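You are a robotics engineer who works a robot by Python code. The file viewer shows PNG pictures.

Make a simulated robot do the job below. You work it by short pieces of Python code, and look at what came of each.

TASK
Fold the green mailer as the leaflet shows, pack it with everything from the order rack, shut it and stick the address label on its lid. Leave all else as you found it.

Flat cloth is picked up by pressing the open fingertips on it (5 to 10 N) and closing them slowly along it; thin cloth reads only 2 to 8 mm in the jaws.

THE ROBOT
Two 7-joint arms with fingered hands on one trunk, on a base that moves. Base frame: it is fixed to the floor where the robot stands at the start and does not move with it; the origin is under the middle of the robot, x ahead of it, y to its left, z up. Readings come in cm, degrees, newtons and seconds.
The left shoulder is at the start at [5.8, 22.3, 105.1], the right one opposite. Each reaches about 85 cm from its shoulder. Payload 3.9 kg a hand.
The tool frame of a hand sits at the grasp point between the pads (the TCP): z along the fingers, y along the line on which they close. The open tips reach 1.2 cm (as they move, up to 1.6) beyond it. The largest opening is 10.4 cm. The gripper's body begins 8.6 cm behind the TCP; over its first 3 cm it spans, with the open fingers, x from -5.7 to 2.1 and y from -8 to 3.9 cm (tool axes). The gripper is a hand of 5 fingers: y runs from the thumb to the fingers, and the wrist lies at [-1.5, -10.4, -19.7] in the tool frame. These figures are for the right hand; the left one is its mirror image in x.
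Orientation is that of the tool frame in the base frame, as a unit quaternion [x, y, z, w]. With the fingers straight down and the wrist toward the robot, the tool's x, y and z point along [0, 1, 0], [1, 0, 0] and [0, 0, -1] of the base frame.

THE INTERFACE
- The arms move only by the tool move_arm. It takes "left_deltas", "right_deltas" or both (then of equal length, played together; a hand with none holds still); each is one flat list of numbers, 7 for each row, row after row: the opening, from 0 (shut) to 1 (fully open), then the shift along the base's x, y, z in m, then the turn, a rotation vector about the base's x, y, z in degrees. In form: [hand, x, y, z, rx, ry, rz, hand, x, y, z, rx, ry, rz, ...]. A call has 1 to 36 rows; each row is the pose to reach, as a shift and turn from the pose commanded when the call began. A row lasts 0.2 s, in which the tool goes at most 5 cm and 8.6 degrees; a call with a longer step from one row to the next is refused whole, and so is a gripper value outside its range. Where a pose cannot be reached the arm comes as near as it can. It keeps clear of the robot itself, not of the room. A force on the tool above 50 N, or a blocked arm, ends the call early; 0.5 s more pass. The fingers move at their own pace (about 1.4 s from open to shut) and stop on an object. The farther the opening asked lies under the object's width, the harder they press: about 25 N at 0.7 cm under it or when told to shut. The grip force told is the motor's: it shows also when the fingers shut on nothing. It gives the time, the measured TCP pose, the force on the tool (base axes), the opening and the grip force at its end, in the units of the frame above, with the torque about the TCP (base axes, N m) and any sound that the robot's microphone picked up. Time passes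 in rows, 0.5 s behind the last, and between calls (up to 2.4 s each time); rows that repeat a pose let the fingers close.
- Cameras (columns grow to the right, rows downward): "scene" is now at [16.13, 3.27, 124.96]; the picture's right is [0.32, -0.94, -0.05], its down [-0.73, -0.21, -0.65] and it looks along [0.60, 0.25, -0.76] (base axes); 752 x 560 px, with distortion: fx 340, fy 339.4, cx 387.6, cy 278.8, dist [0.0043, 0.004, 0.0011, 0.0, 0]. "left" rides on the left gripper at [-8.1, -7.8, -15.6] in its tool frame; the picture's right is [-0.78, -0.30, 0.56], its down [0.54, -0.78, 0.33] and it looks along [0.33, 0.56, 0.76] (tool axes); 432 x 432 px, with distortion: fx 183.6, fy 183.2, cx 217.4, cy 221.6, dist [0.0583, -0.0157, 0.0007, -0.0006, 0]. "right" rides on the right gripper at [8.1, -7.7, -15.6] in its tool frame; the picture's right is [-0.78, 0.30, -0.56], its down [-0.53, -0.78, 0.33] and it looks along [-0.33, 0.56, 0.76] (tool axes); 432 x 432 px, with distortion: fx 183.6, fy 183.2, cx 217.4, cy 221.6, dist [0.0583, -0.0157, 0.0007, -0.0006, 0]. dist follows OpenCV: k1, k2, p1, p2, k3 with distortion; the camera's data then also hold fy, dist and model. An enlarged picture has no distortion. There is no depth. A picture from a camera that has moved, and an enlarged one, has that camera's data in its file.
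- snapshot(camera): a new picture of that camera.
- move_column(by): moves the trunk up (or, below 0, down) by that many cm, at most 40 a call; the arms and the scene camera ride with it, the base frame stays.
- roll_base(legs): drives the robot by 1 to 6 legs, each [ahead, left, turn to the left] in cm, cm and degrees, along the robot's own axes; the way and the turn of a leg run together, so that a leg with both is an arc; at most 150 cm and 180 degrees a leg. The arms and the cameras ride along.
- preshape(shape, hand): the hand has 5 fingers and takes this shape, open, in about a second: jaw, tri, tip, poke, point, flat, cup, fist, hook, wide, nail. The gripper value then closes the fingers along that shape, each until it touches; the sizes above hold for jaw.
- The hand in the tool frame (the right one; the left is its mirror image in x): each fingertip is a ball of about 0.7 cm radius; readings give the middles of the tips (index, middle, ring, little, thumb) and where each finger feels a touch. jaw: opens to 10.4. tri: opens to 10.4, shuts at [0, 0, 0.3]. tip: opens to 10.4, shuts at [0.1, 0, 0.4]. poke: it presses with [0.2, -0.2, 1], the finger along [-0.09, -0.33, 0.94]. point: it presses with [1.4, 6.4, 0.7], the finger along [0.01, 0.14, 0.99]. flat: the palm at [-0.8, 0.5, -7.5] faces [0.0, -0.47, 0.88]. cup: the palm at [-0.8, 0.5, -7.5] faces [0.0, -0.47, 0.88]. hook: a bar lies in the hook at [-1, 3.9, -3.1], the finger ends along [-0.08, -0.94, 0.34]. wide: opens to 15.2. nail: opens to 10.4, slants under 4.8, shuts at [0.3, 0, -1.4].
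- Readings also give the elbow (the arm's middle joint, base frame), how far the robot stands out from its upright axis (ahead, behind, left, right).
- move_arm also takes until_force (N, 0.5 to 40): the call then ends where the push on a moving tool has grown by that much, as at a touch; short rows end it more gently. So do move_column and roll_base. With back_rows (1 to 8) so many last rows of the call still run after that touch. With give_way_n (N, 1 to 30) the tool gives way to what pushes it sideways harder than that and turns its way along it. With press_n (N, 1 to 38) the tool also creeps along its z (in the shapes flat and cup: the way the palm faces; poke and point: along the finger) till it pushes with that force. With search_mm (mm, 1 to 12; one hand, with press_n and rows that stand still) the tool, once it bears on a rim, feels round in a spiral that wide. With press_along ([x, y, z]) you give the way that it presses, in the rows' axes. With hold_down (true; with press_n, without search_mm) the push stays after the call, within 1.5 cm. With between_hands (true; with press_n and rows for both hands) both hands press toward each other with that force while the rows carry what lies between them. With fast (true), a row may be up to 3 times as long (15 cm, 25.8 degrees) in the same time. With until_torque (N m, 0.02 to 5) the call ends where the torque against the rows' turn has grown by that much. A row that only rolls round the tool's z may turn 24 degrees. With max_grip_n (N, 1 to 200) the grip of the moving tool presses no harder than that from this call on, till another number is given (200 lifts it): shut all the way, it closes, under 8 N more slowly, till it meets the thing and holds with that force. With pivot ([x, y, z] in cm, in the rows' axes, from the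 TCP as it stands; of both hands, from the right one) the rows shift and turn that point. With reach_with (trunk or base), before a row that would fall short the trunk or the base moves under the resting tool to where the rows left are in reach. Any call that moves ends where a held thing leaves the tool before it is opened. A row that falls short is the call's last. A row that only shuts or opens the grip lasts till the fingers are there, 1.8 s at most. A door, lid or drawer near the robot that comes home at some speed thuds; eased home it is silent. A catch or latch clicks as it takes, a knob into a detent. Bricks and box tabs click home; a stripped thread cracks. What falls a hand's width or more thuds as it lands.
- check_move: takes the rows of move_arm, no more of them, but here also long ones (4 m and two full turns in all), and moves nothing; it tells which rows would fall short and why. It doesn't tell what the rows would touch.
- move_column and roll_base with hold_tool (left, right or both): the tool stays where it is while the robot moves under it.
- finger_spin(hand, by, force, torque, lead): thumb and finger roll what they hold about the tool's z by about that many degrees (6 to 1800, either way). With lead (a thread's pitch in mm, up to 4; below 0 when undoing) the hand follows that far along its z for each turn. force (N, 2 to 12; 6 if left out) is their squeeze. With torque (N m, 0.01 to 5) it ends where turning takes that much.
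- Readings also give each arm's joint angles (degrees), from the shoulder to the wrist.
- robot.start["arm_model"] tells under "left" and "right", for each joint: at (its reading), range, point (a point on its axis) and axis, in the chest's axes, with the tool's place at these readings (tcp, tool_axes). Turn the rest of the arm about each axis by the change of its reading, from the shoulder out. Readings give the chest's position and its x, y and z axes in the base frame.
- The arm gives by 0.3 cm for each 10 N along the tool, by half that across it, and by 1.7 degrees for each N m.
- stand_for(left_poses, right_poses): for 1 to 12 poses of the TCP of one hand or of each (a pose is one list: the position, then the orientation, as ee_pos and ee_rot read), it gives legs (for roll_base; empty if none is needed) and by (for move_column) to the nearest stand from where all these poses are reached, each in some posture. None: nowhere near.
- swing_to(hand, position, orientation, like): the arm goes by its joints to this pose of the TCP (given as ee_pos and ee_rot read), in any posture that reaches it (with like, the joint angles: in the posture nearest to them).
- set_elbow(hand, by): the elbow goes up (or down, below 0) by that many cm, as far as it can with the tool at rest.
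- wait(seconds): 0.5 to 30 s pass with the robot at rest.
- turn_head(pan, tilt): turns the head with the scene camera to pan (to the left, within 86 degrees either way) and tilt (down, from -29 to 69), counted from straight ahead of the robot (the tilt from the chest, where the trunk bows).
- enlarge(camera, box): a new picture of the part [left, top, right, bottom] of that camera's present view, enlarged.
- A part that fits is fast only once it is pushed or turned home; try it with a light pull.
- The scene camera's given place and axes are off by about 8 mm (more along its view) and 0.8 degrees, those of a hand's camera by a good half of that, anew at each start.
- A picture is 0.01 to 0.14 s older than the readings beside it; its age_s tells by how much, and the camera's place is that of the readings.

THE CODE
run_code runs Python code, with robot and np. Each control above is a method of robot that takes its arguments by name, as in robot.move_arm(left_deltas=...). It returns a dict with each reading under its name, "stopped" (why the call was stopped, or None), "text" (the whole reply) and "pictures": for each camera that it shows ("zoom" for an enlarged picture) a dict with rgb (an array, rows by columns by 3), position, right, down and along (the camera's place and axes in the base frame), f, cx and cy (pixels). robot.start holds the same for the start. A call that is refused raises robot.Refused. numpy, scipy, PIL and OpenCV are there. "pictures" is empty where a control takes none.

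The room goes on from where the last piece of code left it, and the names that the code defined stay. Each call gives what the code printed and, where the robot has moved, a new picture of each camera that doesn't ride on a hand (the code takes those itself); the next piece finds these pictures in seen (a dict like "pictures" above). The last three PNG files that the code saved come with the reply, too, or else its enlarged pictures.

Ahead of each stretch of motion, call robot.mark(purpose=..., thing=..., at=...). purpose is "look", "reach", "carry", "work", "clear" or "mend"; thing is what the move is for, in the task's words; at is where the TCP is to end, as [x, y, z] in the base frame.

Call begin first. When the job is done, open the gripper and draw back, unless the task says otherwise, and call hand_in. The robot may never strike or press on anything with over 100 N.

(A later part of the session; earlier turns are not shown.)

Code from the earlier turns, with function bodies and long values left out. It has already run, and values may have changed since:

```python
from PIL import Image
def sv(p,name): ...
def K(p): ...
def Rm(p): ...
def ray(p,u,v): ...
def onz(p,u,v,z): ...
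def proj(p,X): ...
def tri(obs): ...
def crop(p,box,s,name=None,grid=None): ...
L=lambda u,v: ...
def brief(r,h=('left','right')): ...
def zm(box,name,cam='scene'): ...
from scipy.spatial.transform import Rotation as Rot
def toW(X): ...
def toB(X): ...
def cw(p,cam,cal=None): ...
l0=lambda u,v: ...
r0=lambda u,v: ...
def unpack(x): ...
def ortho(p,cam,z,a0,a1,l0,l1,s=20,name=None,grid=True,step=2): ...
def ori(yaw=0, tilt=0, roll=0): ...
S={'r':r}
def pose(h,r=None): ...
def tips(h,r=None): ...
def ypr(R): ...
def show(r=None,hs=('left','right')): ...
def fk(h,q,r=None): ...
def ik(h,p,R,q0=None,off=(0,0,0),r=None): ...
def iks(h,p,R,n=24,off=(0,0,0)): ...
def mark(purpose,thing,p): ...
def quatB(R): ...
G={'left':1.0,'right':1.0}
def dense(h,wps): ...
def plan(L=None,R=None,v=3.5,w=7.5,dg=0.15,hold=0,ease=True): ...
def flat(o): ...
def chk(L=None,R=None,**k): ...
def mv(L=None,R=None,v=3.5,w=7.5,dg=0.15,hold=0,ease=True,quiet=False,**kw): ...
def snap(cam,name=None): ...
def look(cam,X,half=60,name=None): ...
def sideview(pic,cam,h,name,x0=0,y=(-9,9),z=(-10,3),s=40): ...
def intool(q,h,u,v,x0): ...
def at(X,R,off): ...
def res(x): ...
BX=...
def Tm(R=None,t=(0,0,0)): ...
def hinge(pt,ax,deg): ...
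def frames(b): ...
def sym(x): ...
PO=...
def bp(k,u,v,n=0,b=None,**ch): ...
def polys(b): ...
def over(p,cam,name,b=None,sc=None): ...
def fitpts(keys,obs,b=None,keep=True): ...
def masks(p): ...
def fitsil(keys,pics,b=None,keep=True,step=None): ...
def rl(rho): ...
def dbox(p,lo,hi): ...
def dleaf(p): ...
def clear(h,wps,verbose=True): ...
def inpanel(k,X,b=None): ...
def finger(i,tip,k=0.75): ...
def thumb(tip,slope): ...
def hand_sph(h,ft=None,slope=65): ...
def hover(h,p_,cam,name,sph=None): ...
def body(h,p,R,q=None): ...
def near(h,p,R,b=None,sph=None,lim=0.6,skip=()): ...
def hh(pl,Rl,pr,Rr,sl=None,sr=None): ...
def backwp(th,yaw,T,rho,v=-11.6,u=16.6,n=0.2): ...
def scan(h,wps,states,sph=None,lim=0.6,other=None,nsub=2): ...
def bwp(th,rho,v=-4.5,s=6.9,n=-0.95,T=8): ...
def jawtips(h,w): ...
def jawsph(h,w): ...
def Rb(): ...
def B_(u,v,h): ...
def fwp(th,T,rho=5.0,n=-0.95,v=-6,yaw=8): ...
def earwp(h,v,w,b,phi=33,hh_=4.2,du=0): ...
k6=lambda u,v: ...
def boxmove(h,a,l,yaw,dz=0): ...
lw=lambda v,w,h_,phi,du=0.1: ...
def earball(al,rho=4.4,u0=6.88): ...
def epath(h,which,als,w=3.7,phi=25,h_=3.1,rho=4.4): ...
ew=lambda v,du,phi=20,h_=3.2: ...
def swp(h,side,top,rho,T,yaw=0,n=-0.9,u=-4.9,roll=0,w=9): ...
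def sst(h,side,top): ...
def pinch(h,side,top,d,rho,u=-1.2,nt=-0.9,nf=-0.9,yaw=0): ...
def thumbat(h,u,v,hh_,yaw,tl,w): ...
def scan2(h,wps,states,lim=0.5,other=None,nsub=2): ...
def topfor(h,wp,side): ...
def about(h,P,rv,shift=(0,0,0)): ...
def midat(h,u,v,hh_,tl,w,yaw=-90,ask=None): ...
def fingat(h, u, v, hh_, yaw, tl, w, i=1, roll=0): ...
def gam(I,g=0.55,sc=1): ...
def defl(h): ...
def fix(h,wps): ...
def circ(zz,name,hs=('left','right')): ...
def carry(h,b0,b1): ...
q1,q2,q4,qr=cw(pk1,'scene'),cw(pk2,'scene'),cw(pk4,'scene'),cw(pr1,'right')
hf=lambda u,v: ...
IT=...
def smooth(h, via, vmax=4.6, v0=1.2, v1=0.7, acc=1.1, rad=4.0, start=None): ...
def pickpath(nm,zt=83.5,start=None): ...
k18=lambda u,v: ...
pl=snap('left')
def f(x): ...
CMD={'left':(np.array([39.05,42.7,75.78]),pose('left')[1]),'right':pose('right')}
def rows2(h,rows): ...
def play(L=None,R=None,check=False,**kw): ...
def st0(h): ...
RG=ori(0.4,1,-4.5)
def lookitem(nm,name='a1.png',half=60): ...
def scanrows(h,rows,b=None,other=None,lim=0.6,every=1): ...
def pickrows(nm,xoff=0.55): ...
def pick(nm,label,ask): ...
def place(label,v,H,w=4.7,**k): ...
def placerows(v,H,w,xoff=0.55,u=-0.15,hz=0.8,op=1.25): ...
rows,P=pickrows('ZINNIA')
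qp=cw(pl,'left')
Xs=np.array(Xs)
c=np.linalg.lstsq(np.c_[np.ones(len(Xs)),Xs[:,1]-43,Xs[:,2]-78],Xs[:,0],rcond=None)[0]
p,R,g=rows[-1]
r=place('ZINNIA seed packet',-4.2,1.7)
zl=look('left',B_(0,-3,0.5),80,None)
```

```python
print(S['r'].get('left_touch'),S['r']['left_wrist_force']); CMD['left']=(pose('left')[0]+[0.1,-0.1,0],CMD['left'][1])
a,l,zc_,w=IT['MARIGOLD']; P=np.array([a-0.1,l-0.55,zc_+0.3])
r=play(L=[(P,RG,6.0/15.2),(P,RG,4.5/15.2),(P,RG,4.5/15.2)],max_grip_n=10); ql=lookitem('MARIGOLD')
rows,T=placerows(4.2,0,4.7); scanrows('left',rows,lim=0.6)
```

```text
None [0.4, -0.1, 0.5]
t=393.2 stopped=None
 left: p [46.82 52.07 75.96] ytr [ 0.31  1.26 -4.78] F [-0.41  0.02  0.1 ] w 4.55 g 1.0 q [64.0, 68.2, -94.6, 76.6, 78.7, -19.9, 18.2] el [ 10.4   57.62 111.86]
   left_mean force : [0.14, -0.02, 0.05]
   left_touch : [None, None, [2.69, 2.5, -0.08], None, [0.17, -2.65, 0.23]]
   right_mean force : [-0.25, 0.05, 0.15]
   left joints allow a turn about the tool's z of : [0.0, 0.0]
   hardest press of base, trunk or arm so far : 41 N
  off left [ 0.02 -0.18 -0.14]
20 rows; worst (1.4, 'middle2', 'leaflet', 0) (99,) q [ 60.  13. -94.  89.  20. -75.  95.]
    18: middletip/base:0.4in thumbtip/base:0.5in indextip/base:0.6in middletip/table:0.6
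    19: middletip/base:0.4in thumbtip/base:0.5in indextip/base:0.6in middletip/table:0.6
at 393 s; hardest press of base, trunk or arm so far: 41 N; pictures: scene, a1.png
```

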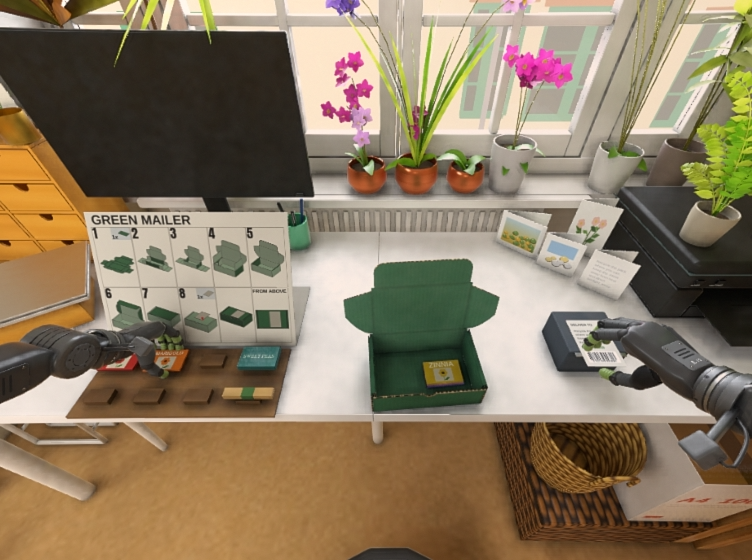

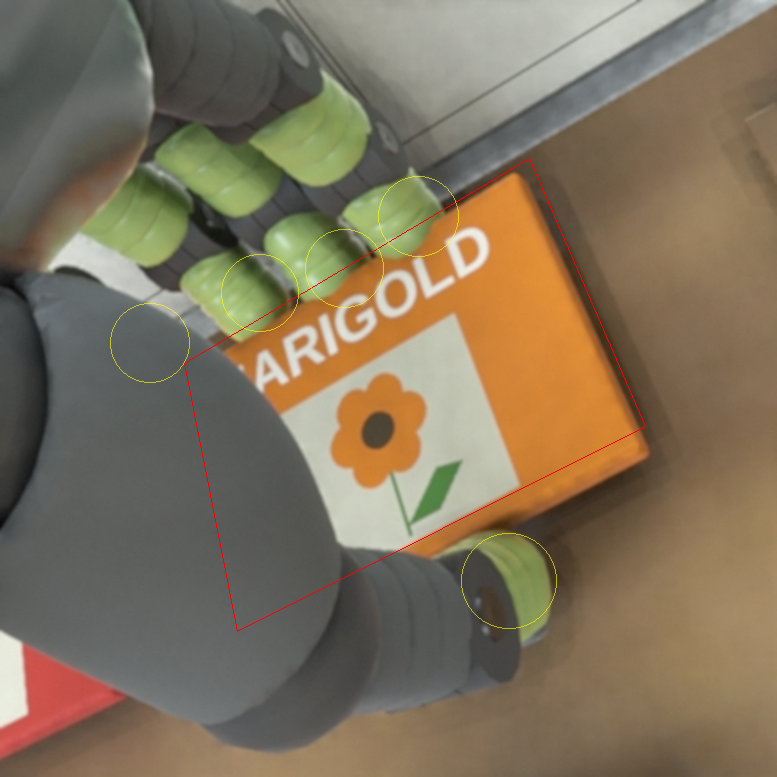

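```python
r=play(L=[(*CMD['left'],4.18/15.2)]*2,max_grip_n=8); ql=lookitem('MARIGOLD')
```

```text
t=394.1 stopped=None
 left: p [46.81 52.07 75.96] ytr [ 0.31  1.26 -4.78] F [0.28 0.23 0.  ] w 4.25 g 4.8 q [64.0, 68.2, -94.6, 76.7, 78.7, -19.9, 18.2] el [ 10.4   57.62 111.86]
   left_mean force : [-0.06, -0.11, 0.12]
   left_touch : [[-0.51, 2.57, 0.37], [1.09, 2.46, 0.34], [2.76, 2.53, 0.04], None, [-0.07, -2.5, 0.3]]
   right_mean force : [-0.09, 0.09, -0.09]
   left joints allow a turn about the tool's z of : [0.0, 0.0]
   hardest press of base, trunk or arm so far : 41 N
  off left [ 0.01 -0.18 -0.14]
at 394 s; hardest press of base, trunk or arm so far: 41 N; pictures: scene, a1.png
```

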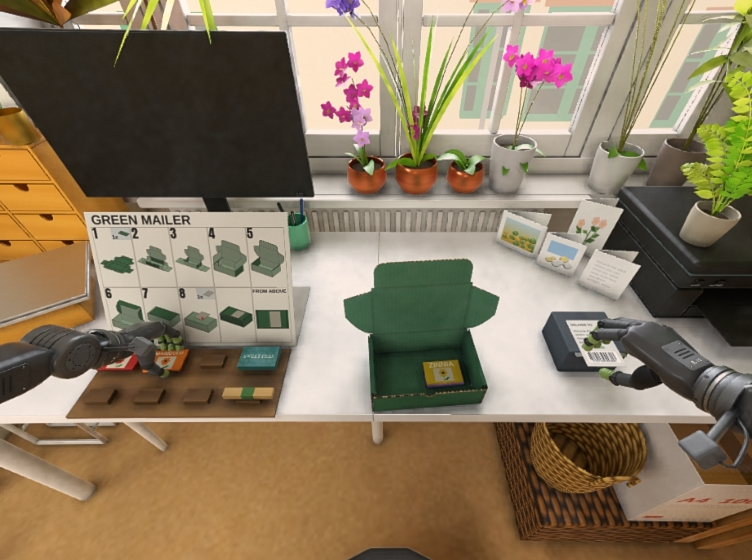

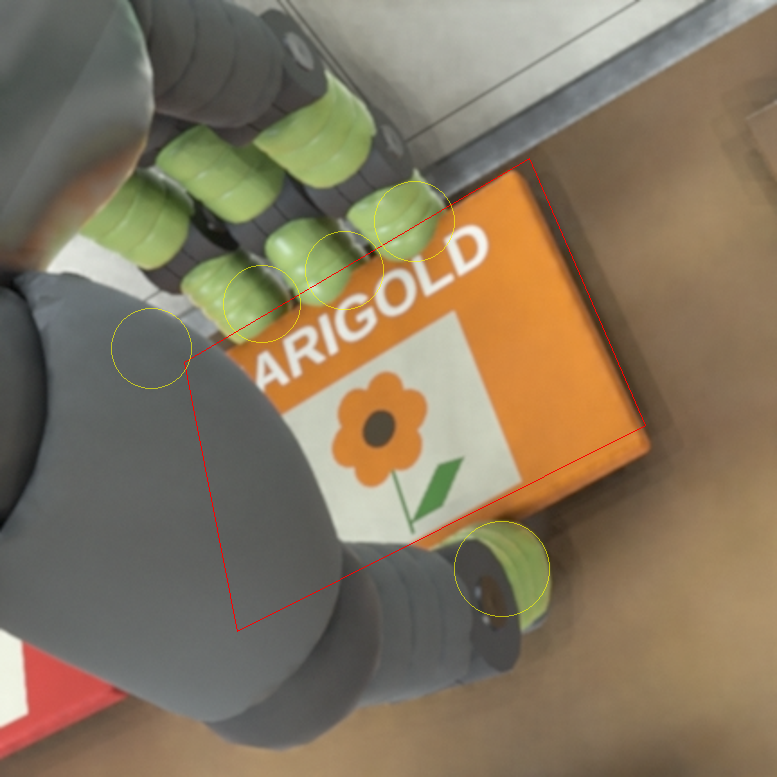

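```python
r=place('MARIGOLD seed packet',4.4,0,xoff=0.75); assert not r['stopped']
zl=look('left',B_(0,2,0.5),85,None); gam(zl['rgb'],0.7,1.3).save('a2.png')
rows,P=pickrows('POPPY'); scanrows('left',rows,lim=0.4); play(L=rows,check=True)
```

```text
20 rows; worst (1.5, 'middle2', 'leaflet', 0) (16.8, 'cam', 'index1') q [ 60.  13. -94.  89.  20. -75.  95.]
placed MARIGOLD seed packet None 6.08  
21 rows; worst (0.4, 'middle2', 'leaflet', 20) (99,) q [ 54.  65. -79.  53. 118. -28. -31.]
21 rows: every row is in reach
left
at 400 s; hardest press of base, trunk or arm so far: 41 N; pictures: scene, a2.png
```

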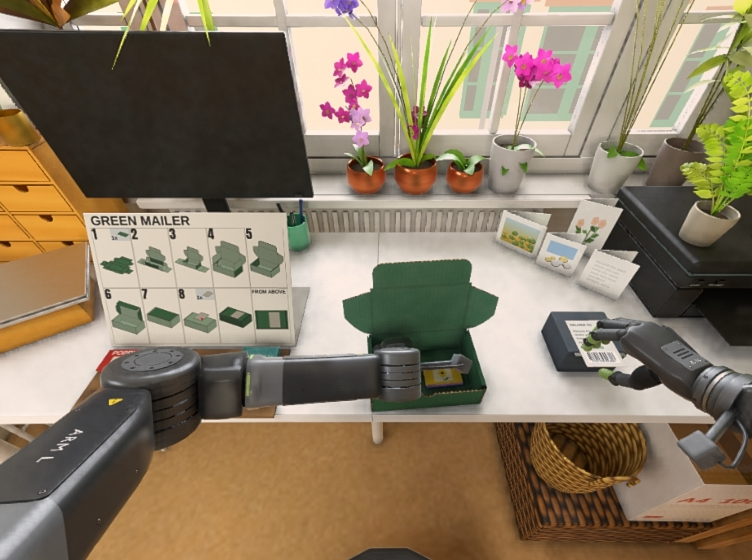

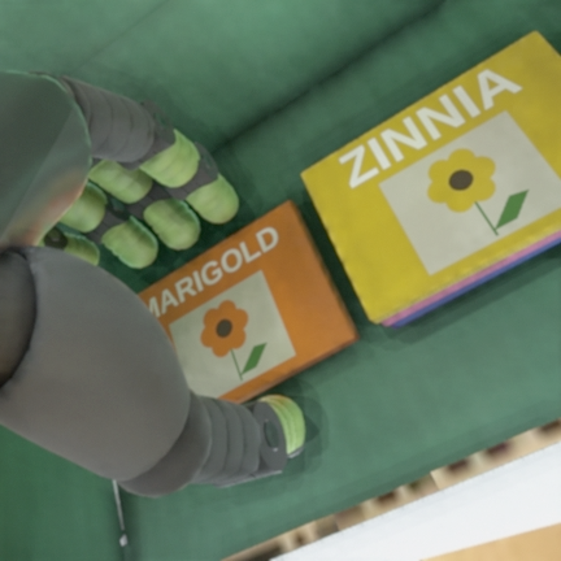

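```python
def pick(nm,label,ask):
    rows,P=pickrows(nm); scanrows('left',rows,every=2,lim=0.3)
    mark('reach',label,P); r=play(L=rows,quiet=True); assert not r['stopped'],r['stopped']
    d=pose('left')[0]-P; print('at',nm,d.round(2)); assert np.linalg.norm(d)<0.9
    Q=P-d*0.7*(np.abs(d)>0.2); gop=G['left']
    r=play(L=([(Q,RG,gop)] if np.any(Q!=P) else [])+[(Q,RG,ask/15.2)]*2,max_grip_n=9,quiet=True); print('w',r['left_width'],'g',r['left_grasp_force'],r.get('left_touch'),pose('left')[0])
    return r
IT['POPPY']=(46.85,62.45,75.83,4.9)
r=pick('POPPY','POPPY seed packet',4.3); ql=lookitem('POPPY')
```

```text
21 rows; worst (0.5, 'middle2', 'leaflet', 20) (99,) q [ 54.  65. -79.  54. 118. -28. -31.]
  off left [ 0.07 -0.16 -0.25]
at POPPY [ 0.07 -0.16 -0.25]
  off left [ 0.16 -0.24 -0.21]
w 4.56 g 9.1 [[-0.61, 2.64, 0.44], [1.06, 2.56, 0.32], [2.67, 2.42, 0.03], None, [0.05, -2.59, 0.35]] [47.01 61.66 76.09]
at 407 s; hardest press of base, trunk or arm so far: 41 N; pictures: scene, a1.png
```

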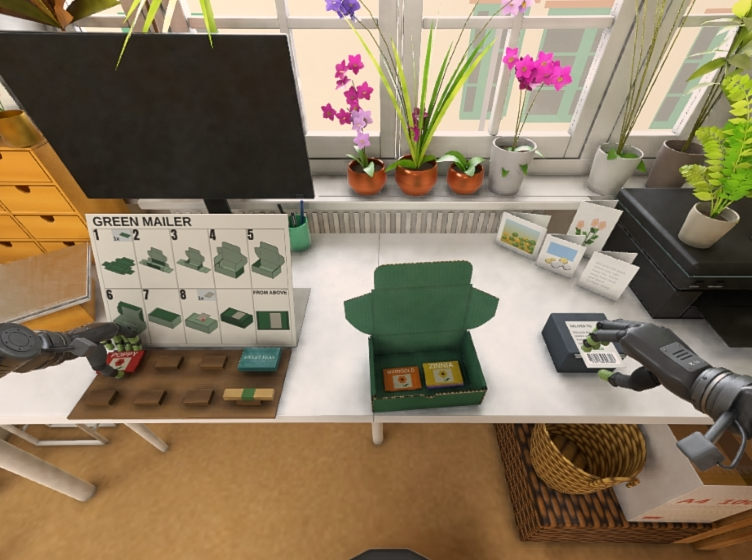

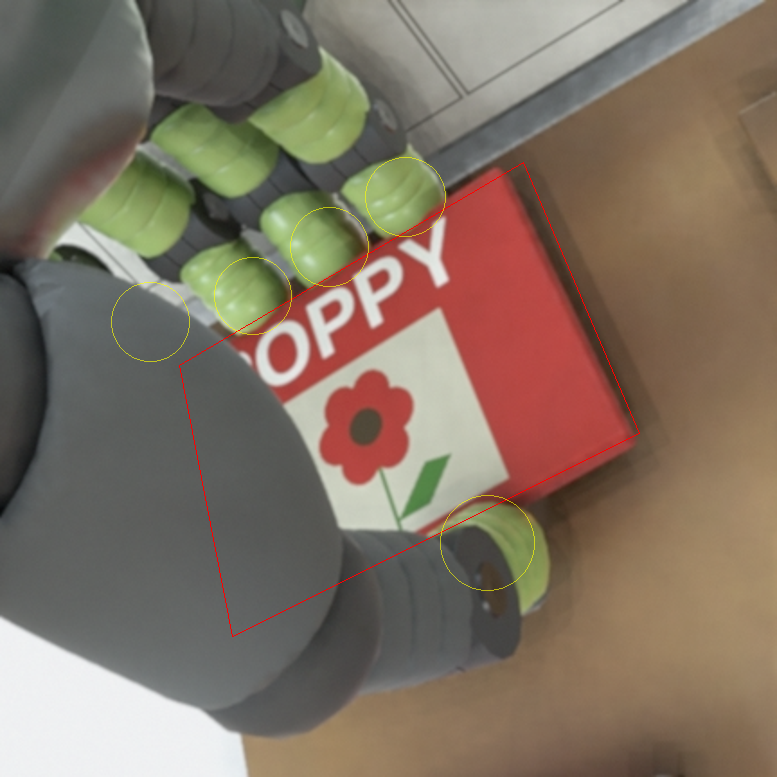

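```python
r=place('POPPY seed packet',4.4,0.6,xoff=1.05); assert not r['stopped']
zl=look('left',B_(0,2,0.5),85,None); gam(zl['rgb'],0.7,1.3).save('a2.png')
IT['tin']=(46.8,33.1,76.15,5.1)
r=pick('tin','SWEET PEAS tin',4.5); ql=lookitem('tin')
```

```text
22 rows; worst (1.6, 'middle2', 'leaflet', 0) (16.4, 'cam', 'index1') q [ 57.  12. -91.  88.  18. -75.  92.]
  off left [ 0.28 -0.17 -0.05]
placed POPPY seed packet None 5.98  
15 rows; worst (0.7, 'middle2', 'leaflet', 14) (99,) q [ 64.  56. -94.  97.  32. -41.  71.]
at tin [ 0.02 -0.14 -0.09]
w 4.65 g 7.9 [[-0.62, 2.57, 0.4], [1.14, 2.39, 0.41], [2.66, 2.38, 0.01], [4.33, 2.46, -0.76], [0.03, -2.76, 0.3]] [46.83 32.42 76.36]
at 418 s; hardest press of base, trunk or arm so far: 41 N; pictures: scene, a2.png, a1.png
```

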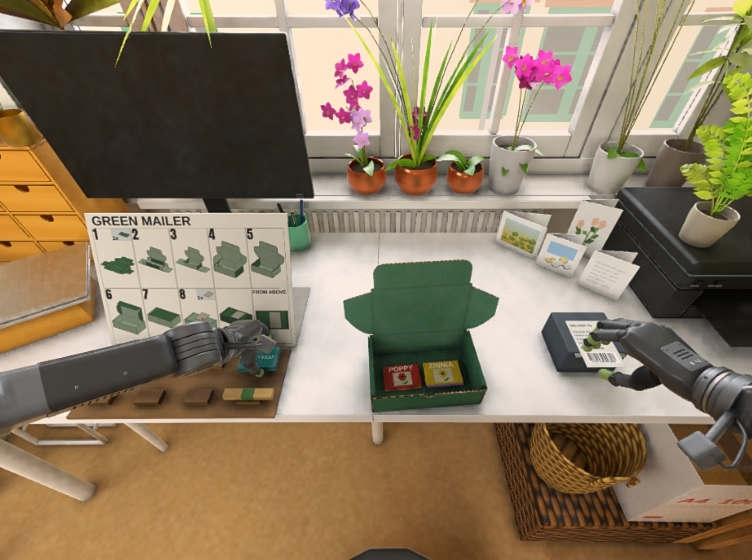

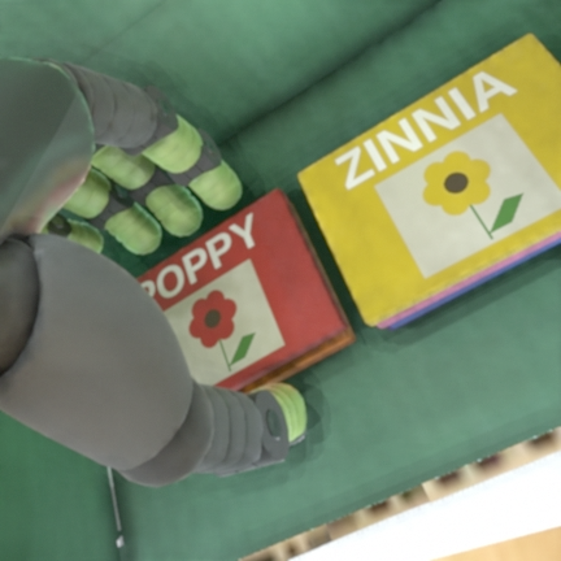

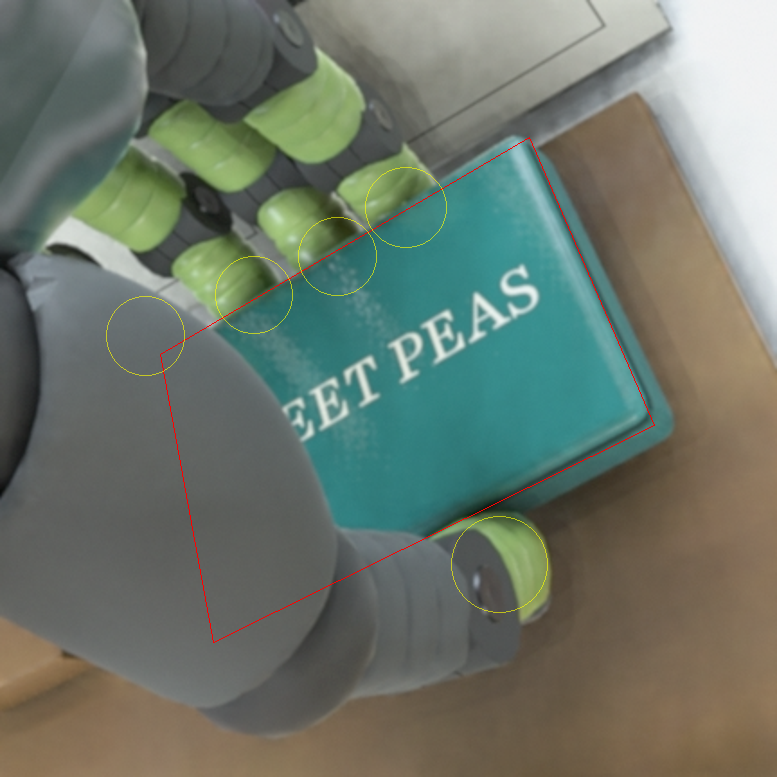

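```python
zc=look('scene',B_(0,0,2),62,None); qc=cw(zc,'scene'); over(zc,'scene','a1.png')
for H_ in (1.15,2.25):
    print(H_,[ (v_,proj(qc,B_(2.3,v_,H_))[0].round().tolist()) for v_ in (8,0.7,0,-8)])
```

```text
1.15 [(8, [145.0, 253.0]), (0.7, [350.0, 238.0]), (0, [370.0, 237.0]), (-8, [591.0, 222.0])]
2.25 [(8, [145.0, 236.0]), (0.7, [352.0, 221.0]), (0, [372.0, 220.0]), (-8, [596.0, 204.0])]
at 418 s; hardest press of base, trunk or arm so far: 41 N; pictures: a1.png
```

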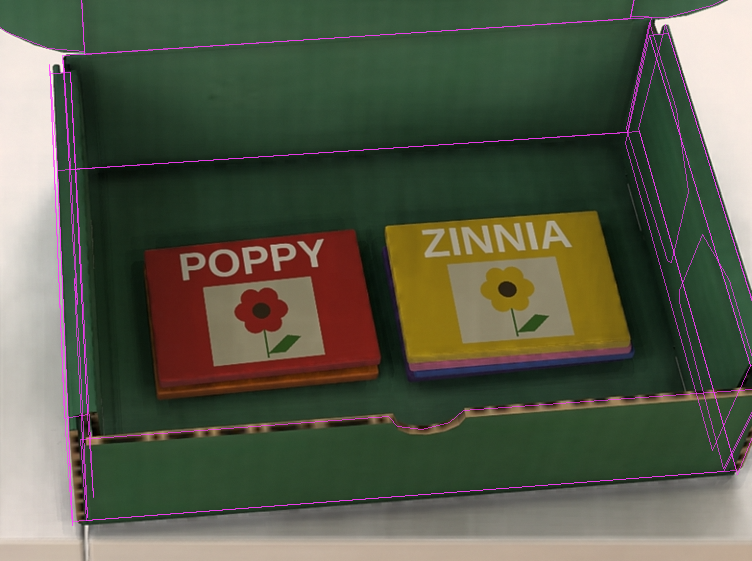

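```python
r=place('SWEET PEAS tin',4.15,1.15,w=4.8,xoff=0.65,hz=1.08); assert not r['stopped']
zl=look('left',B_(0,2,0.5),85,None); gam(zl['rgb'],0.7,1.3).save('a2.png')
IT['bundle']=(38.85,33.05,76.25,1.7)
r=pick('bundle','bundle of plant labels',1.1); ql=lookitem('bundle',half=70)
```

```text
16 rows; worst (1.6, 'middle2', 'leaflet', 0) (16.6, 'cam', 'index1') q [ 62.  13. -96.  89.  21. -75.  96.]
placed SWEET PEAS tin None 6.23  
15 rows; worst (4.6, 'palm', 'rack', 14) (99,) q [ 60.  65. -96. 113.  20. -45.  82.]
at bundle [ 0.07 -0.06 -0.11]
w 1.9 g 9.1 [[-0.59, 0.98, 0.28], [1.25, 1.18, 0.79], [2.99, 1.22, 0.5], None, [0.06, -0.96, 0.24]] [38.94 32.53 76.51]
at 427 s; hardest press of base, trunk or arm so far: 41 N; pictures: scene, a2.png, a1.png
```

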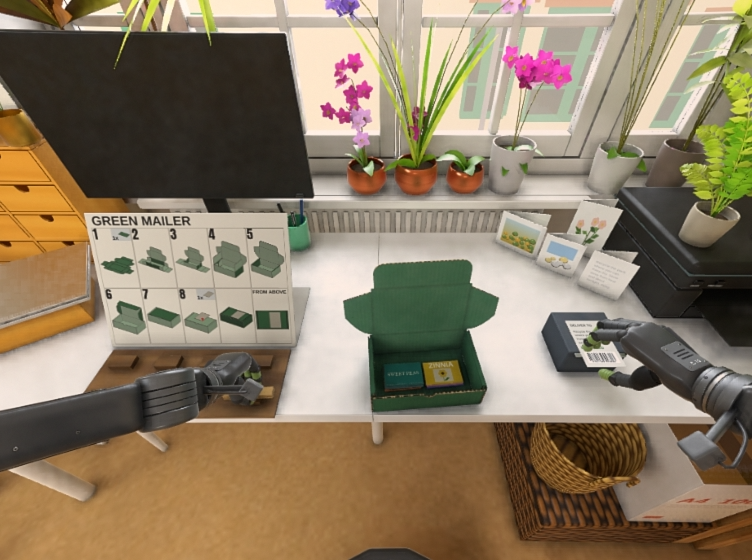

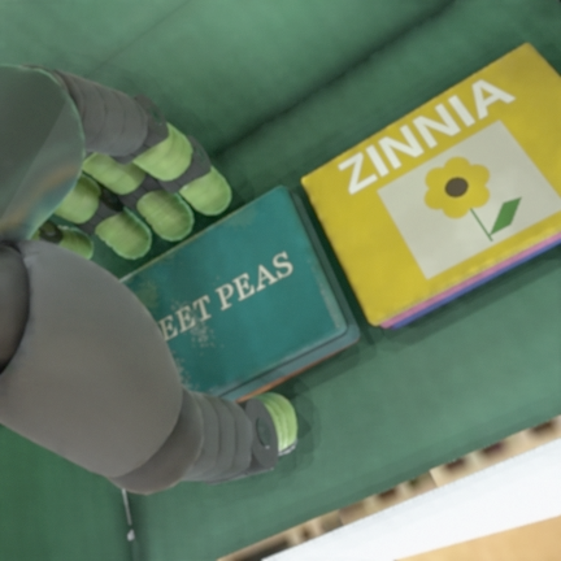

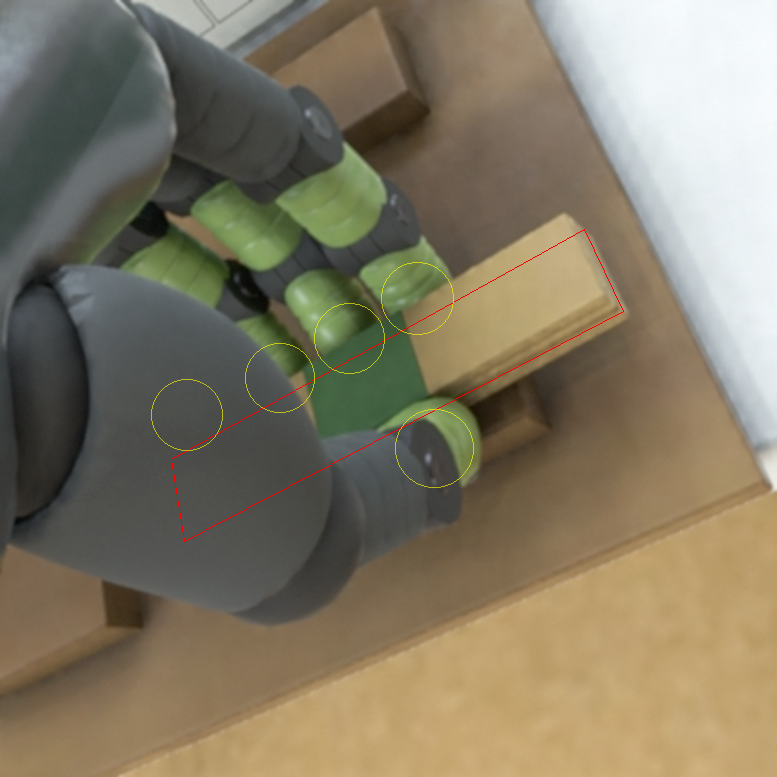

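```python
r=place('bundle of plant labels',0.0,2.45,w=1.7,xoff=0.5,hz=1.3,op=1.5,u=0.0)
zl=look('left',B_(0,0,2.5),85,None); gam(zl['rgb'],0.7,1.5).save('a2.png')
```

```text
16 rows; worst (5.3, 'palm', 'rack', 0) (12.5, 'cam', 'index1') q [ 63.   6. -94.  85.  23. -77.  95.]
placed bundle of plant labels None 3.45 [None, [1.52, 2.81, 1.11], None, None, None]
at 432 s; hardest press of base, trunk or arm so far: 41 N; pictures: scene, a2.png
```

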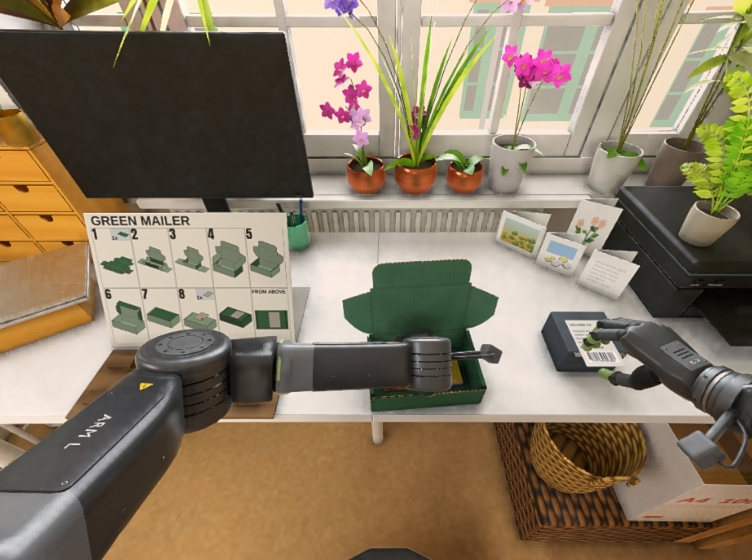

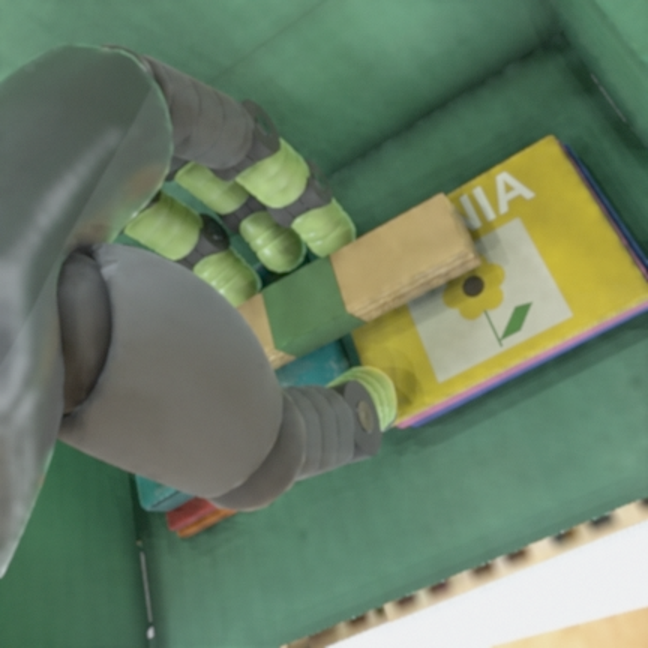

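```python
ql=cw(zl,'left'); k15=lambda u,v:((u+.5)/1.5-.5,(v+.5)/1.5-.5)
for nm,px,H_ in(('b fr',(441,194),3.5),('b nr',(476,252),3.5),('band f',(330,257),3.55),('band n',(347,312),3.55),('tin nl',(140,497),2.4),('zin nr',(648,283),2.25),('zin fr',(553,137),2.25)):
    print(nm,inpanel('base',onz(ql,*k15(*px),73.7+H_)).round(2))
def holder(h,ut=-1.75,vt=2.2,ht=3.15,hf=12.0,gap=0.3):
    s=(hf-6.47); uf=inpanel('base',bp('lid',13.2+s,0,0.7+gap))[0]; D=np.hypot(uf-ut,hf-ht); tl=np.degrees(np.arctan2(hf-ht,uf-ut)); w=D-1.44
    R=Rb()*ori(0,tl); return (at(B_(ut,vt,ht),R,jawtips(h,w)[4]),R,w/15.2)
def wingwp(h,W,rho=4.2,s=8.2,n=-0.98,phi=42,w=4.0,yaw=0,tilt=0):
    s_=1 if h=='left' else -1; k='WL' if s_>0 else 'WR'
    R=Rb()*Rot.from_euler('z',s_*yaw,degrees=True)*Rot.from_rotvec([-s_*phi,0,0],degrees=True)*ori(0,tilt)
    return (at(bp(k,13.2+s,s_*(9.75+rho),n,**{k:W}),R,jawtips(h,w)[4]),R,w/15.2)
HL=holder('left'); print(HL[0],ypr(HL[1]),HL[2]*15.2); print(near('left',HL[0],HL[1],BX,jawsph('left',HL[2]*15.2),1.0))
Ws=[19,35,50,65,80,95,110,127]
WW=[wingwp('right',19,rho=9,n=-3),wingwp('right',19,rho=5.2,n=-2.2)]+[wingwp('right',W) for W in Ws]
_h=hand_sph
scan2('right',WW,[BX,BX]+[dict(BX,WR=W) for W in Ws],other=HL[:2],nsub=1,lim=0.6)
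```

```text
b fr [ 1.37 -4.82  3.5 ]
b nr [-0.59 -4.98  3.5 ]
band f [ 1.39 -1.24  3.55]
band n [-0.34 -1.18  3.55]
tin nl [-1.82  7.58  2.4 ]
zin nr [-2.79 -8.08  2.25]
zin fr [ 1.88 -8.03  2.25]
[45.7   0.7  81.36] [ 4.   47.01 -0.  ] 10.658120025042024
indextip/lid:0.2in middletip/lid:0.2in middle/lid:0.5in ringtip/lid:0.5in index/lid:0.7in ring/lid:0.9in
1.0 [ 55.2 -20.3  88.6] [ 4. -0. 42.] w4.0 [ 100   46 -140   71   18   25  133]  (9.0, 'palm', 'cards') (19.6, 'index1', 'thumbtip') | 
2.0 [ 55.4 -16.4  88.5] [ 4. -0. 42.] w4.0 [ 100   43 -138   74   19   19  134]  (9.4, 'palm', 'cards') (16.0, 'index1', 'thumbtip') | 
3.0 [ 54.5 -15.2  88.6] [ 4. -0. 42.] w4.0 [ 101   44 -138   78   19   16  133]  (10.7, 'palm', 'cards') (14.5, 'index1', 'thumbtip') | thumb/WR:-0.4out thumbtip/WR:0.1out
4.0 [ 53.3 -15.   88.7] [ 4. -0. 42.] w4.0 [ 101   45 -138   82   18   14  132]  (11.8, 'palm', 'cards') (14.0, 'index1', 'thumbtip') | thumb/WR:-0.1out thumbtip/WR:0.1out
5.0 [ 52.3 -14.5  88.7] [ 4. -0. 42.] w4.0 [ 102   47 -137   85   18   12  132]  (12.7, 'palm', 'dispenser') (13.3, 'index1', 'thumbtip') | thumbtip/WR:0.1out thumb/WR:0.2out
6.0 [ 51.4 -13.7  88.8] [ 4. -0. 42.] w4.0 [ 102   48 -137   88   18   10  131]  (13.2, 'palm', 'dispenser') (12.4, 'index1', 'thumbtip') | thumbtip/WR:0.1out thumb/WR:0.3out
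7.0 [ 50.8 -12.8  88.8] [ 4. -0. 42.] w4.0 [ 102   48 -136   90   18    7  131]  (13.8, 'palm', 'dispenser') (11.4, 'index1', 'thumbtip') | thumbtip/WR:0.1out thumb/WR:0.4out
8.0 [ 50.4 -11.8  88.9] [ 4. -0. 42.] w4.0 [ 102   48 -135   92   18    5  131]  (14.6, 'palm', 'dispenser') (10.3, 'index0', 'thumbtip') | thumbtip/WR:0.1out indextip/lid:0.2out indextip/WR:0.4in thumb/WR:0.5out
9.0 [ 50.3 -10.6  88.9] [ 4. -0. 42.] w4.0 [ 101   47 -134   92   18    4  131]  (15.3, 'palm', 'dispenser') (9.2, 'index0', 'thumbtip') | thumbtip/WR:0.1out indextip/lid:0.2out middletip/lid:0.3out middletip/WR:0.5in index/lid:0.6out
10.0 [50.6 -9.4 88.8] [ 4. -0. 42.] w4.0 [ 101   45 -133   92   19    2  132]  (16.2, 'palm', 'dispenser') (8.0, 'index1', 'thumbtip') | thumbtip/WR:0.1out indextip/lid:0.6out
at 432 s; hardest press of base, trunk or arm so far: 41 N; pictures: none, as the robot has not moved
```

```python
show()
ps=robot.snapshot(camera='scene')['pictures']['scene']; Image.fromarray(ps['rgb']).resize((1504,1120),Image.BICUBIC).save('s0.png')
pl=robot.snapshot(camera='left')['pictures']['left']; over(pl,'left','l0.png',sc=2)
pr=robot.snapshot(camera='right')['pictures']['right']; over(pr,'right','r0.png',sc=2)
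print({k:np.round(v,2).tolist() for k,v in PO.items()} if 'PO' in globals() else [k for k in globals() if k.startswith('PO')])
```

```text
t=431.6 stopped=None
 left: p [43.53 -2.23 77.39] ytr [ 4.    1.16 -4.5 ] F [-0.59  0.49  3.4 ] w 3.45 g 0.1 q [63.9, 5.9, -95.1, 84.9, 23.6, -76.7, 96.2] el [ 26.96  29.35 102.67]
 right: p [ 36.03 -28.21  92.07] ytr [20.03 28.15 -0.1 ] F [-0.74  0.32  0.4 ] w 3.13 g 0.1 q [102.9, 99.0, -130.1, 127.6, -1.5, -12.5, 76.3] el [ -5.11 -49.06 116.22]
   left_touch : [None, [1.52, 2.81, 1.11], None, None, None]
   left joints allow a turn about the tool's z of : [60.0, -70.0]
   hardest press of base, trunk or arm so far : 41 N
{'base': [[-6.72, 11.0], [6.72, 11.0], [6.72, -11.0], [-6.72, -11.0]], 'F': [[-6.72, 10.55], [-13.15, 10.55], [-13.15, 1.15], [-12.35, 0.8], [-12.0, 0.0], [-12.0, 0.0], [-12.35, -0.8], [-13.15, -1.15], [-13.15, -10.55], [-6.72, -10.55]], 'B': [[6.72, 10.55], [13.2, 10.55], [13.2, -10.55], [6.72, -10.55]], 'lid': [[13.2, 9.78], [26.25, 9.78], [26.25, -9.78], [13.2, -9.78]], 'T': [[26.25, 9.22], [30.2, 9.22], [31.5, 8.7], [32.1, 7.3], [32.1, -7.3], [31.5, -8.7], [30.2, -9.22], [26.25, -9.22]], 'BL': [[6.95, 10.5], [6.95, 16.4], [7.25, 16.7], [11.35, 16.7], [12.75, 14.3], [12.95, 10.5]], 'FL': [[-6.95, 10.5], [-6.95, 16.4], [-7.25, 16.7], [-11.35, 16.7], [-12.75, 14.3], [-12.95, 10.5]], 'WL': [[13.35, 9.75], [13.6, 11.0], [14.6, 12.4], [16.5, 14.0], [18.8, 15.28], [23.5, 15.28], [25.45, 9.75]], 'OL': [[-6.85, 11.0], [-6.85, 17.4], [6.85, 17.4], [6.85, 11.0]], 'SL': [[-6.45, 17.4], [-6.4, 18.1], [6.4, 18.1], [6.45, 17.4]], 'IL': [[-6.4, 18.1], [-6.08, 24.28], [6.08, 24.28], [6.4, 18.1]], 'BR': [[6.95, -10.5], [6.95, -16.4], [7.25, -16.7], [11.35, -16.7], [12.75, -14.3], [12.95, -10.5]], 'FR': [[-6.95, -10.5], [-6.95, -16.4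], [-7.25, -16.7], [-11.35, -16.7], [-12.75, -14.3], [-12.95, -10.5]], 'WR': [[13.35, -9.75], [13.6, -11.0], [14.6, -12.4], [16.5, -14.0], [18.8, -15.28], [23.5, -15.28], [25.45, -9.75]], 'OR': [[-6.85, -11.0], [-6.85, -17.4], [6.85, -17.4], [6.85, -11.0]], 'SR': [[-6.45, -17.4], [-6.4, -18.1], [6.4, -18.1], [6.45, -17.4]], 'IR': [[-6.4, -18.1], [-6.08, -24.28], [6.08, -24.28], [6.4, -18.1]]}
at 432 s; hardest press of base, trunk or arm so far: 41 N; pictures: s0.png, l0.png, r0.png
```

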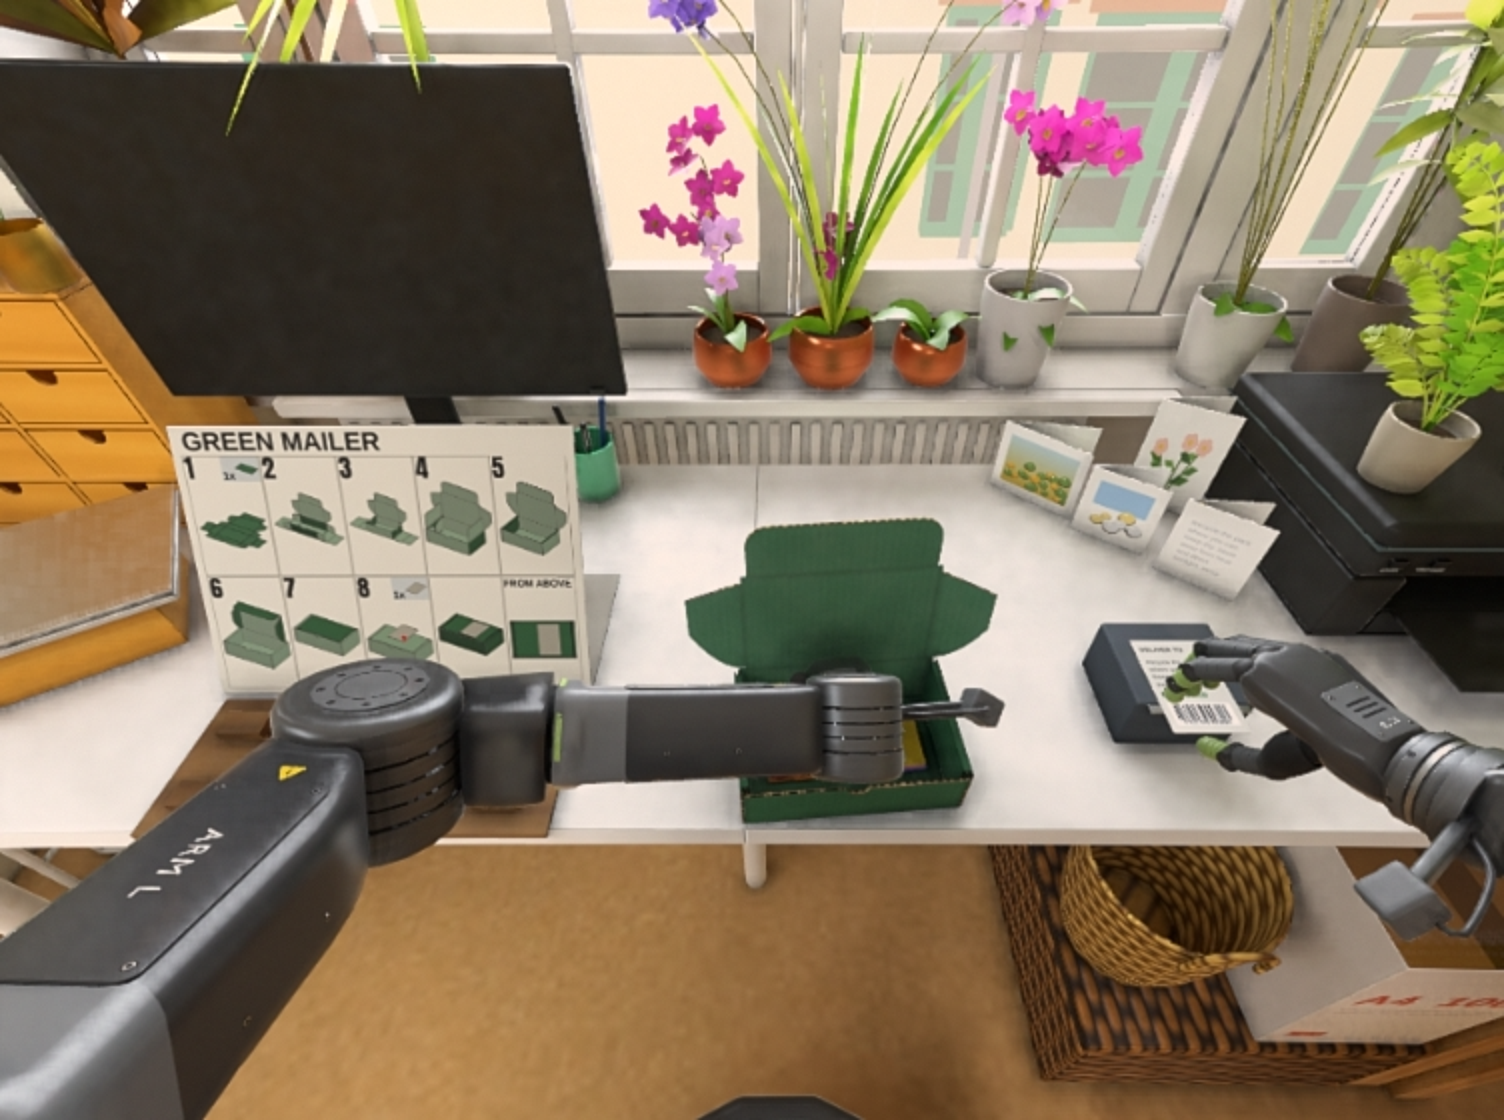

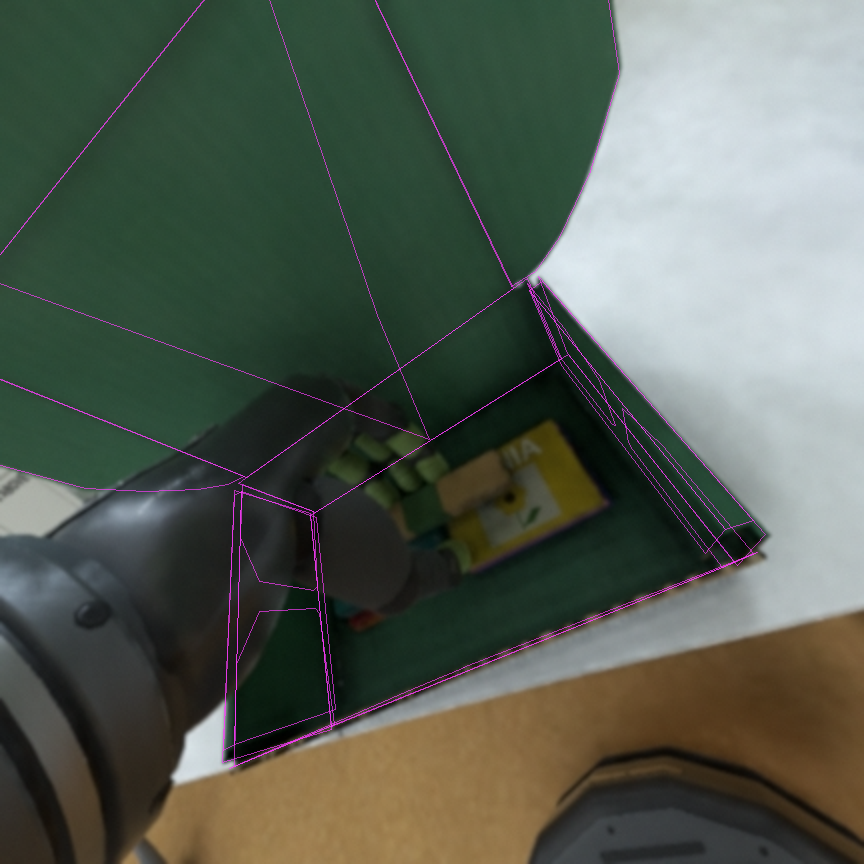

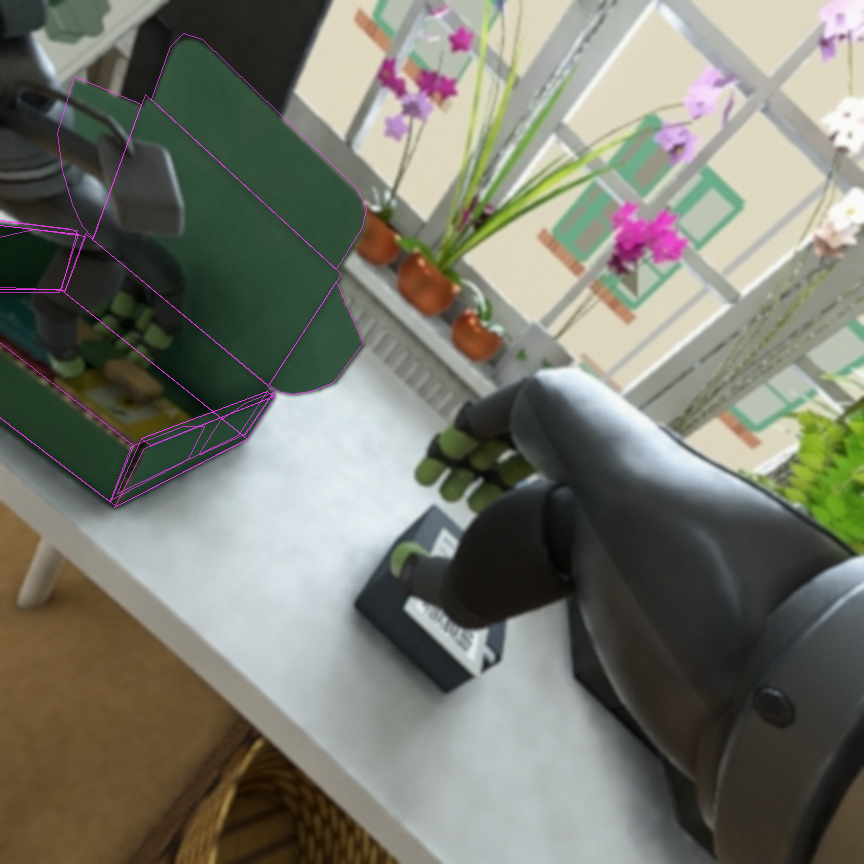

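```python
z=zm([100,280,200,355],'z1.png','scene'); z=zm([195,280,295,355],'z2.png','scene')
print(S['r']['left_fingertips'], S['r']['right_fingertips'])
print(G, {k:(v[0].round(2),ypr(v[1])) for k,v in CMD.items()})
```

```text
[[-0.58, 2.34, 0.33], [1.08, 2.83, 0.35], [2.82, 2.37, 0.03], [4.19, 2.52, -1.16], [0.02, -2.39, 0.27]] [[0.58, 2.25, 0.4], [-1.07, 2.14, 0.4], [-2.82, 2.26, 0.02], [-4.23, 2.43, -1.17], [0.01, -2.29, 0.31]]
{'left': 0.2105263157894737, 'right': 0.19736842105263158} {'left': (array([43.6 , -2.15, 77.45]), array([ 4. ,  1. , -4.5])), 'right': (array([ 36.01, -28.  ,  91.97]), array([20.06, 27.95, -0.21]))}
at 432 s; hardest press of base, trunk or arm so far: 41 N; pictures: z1.png, z2.png
```

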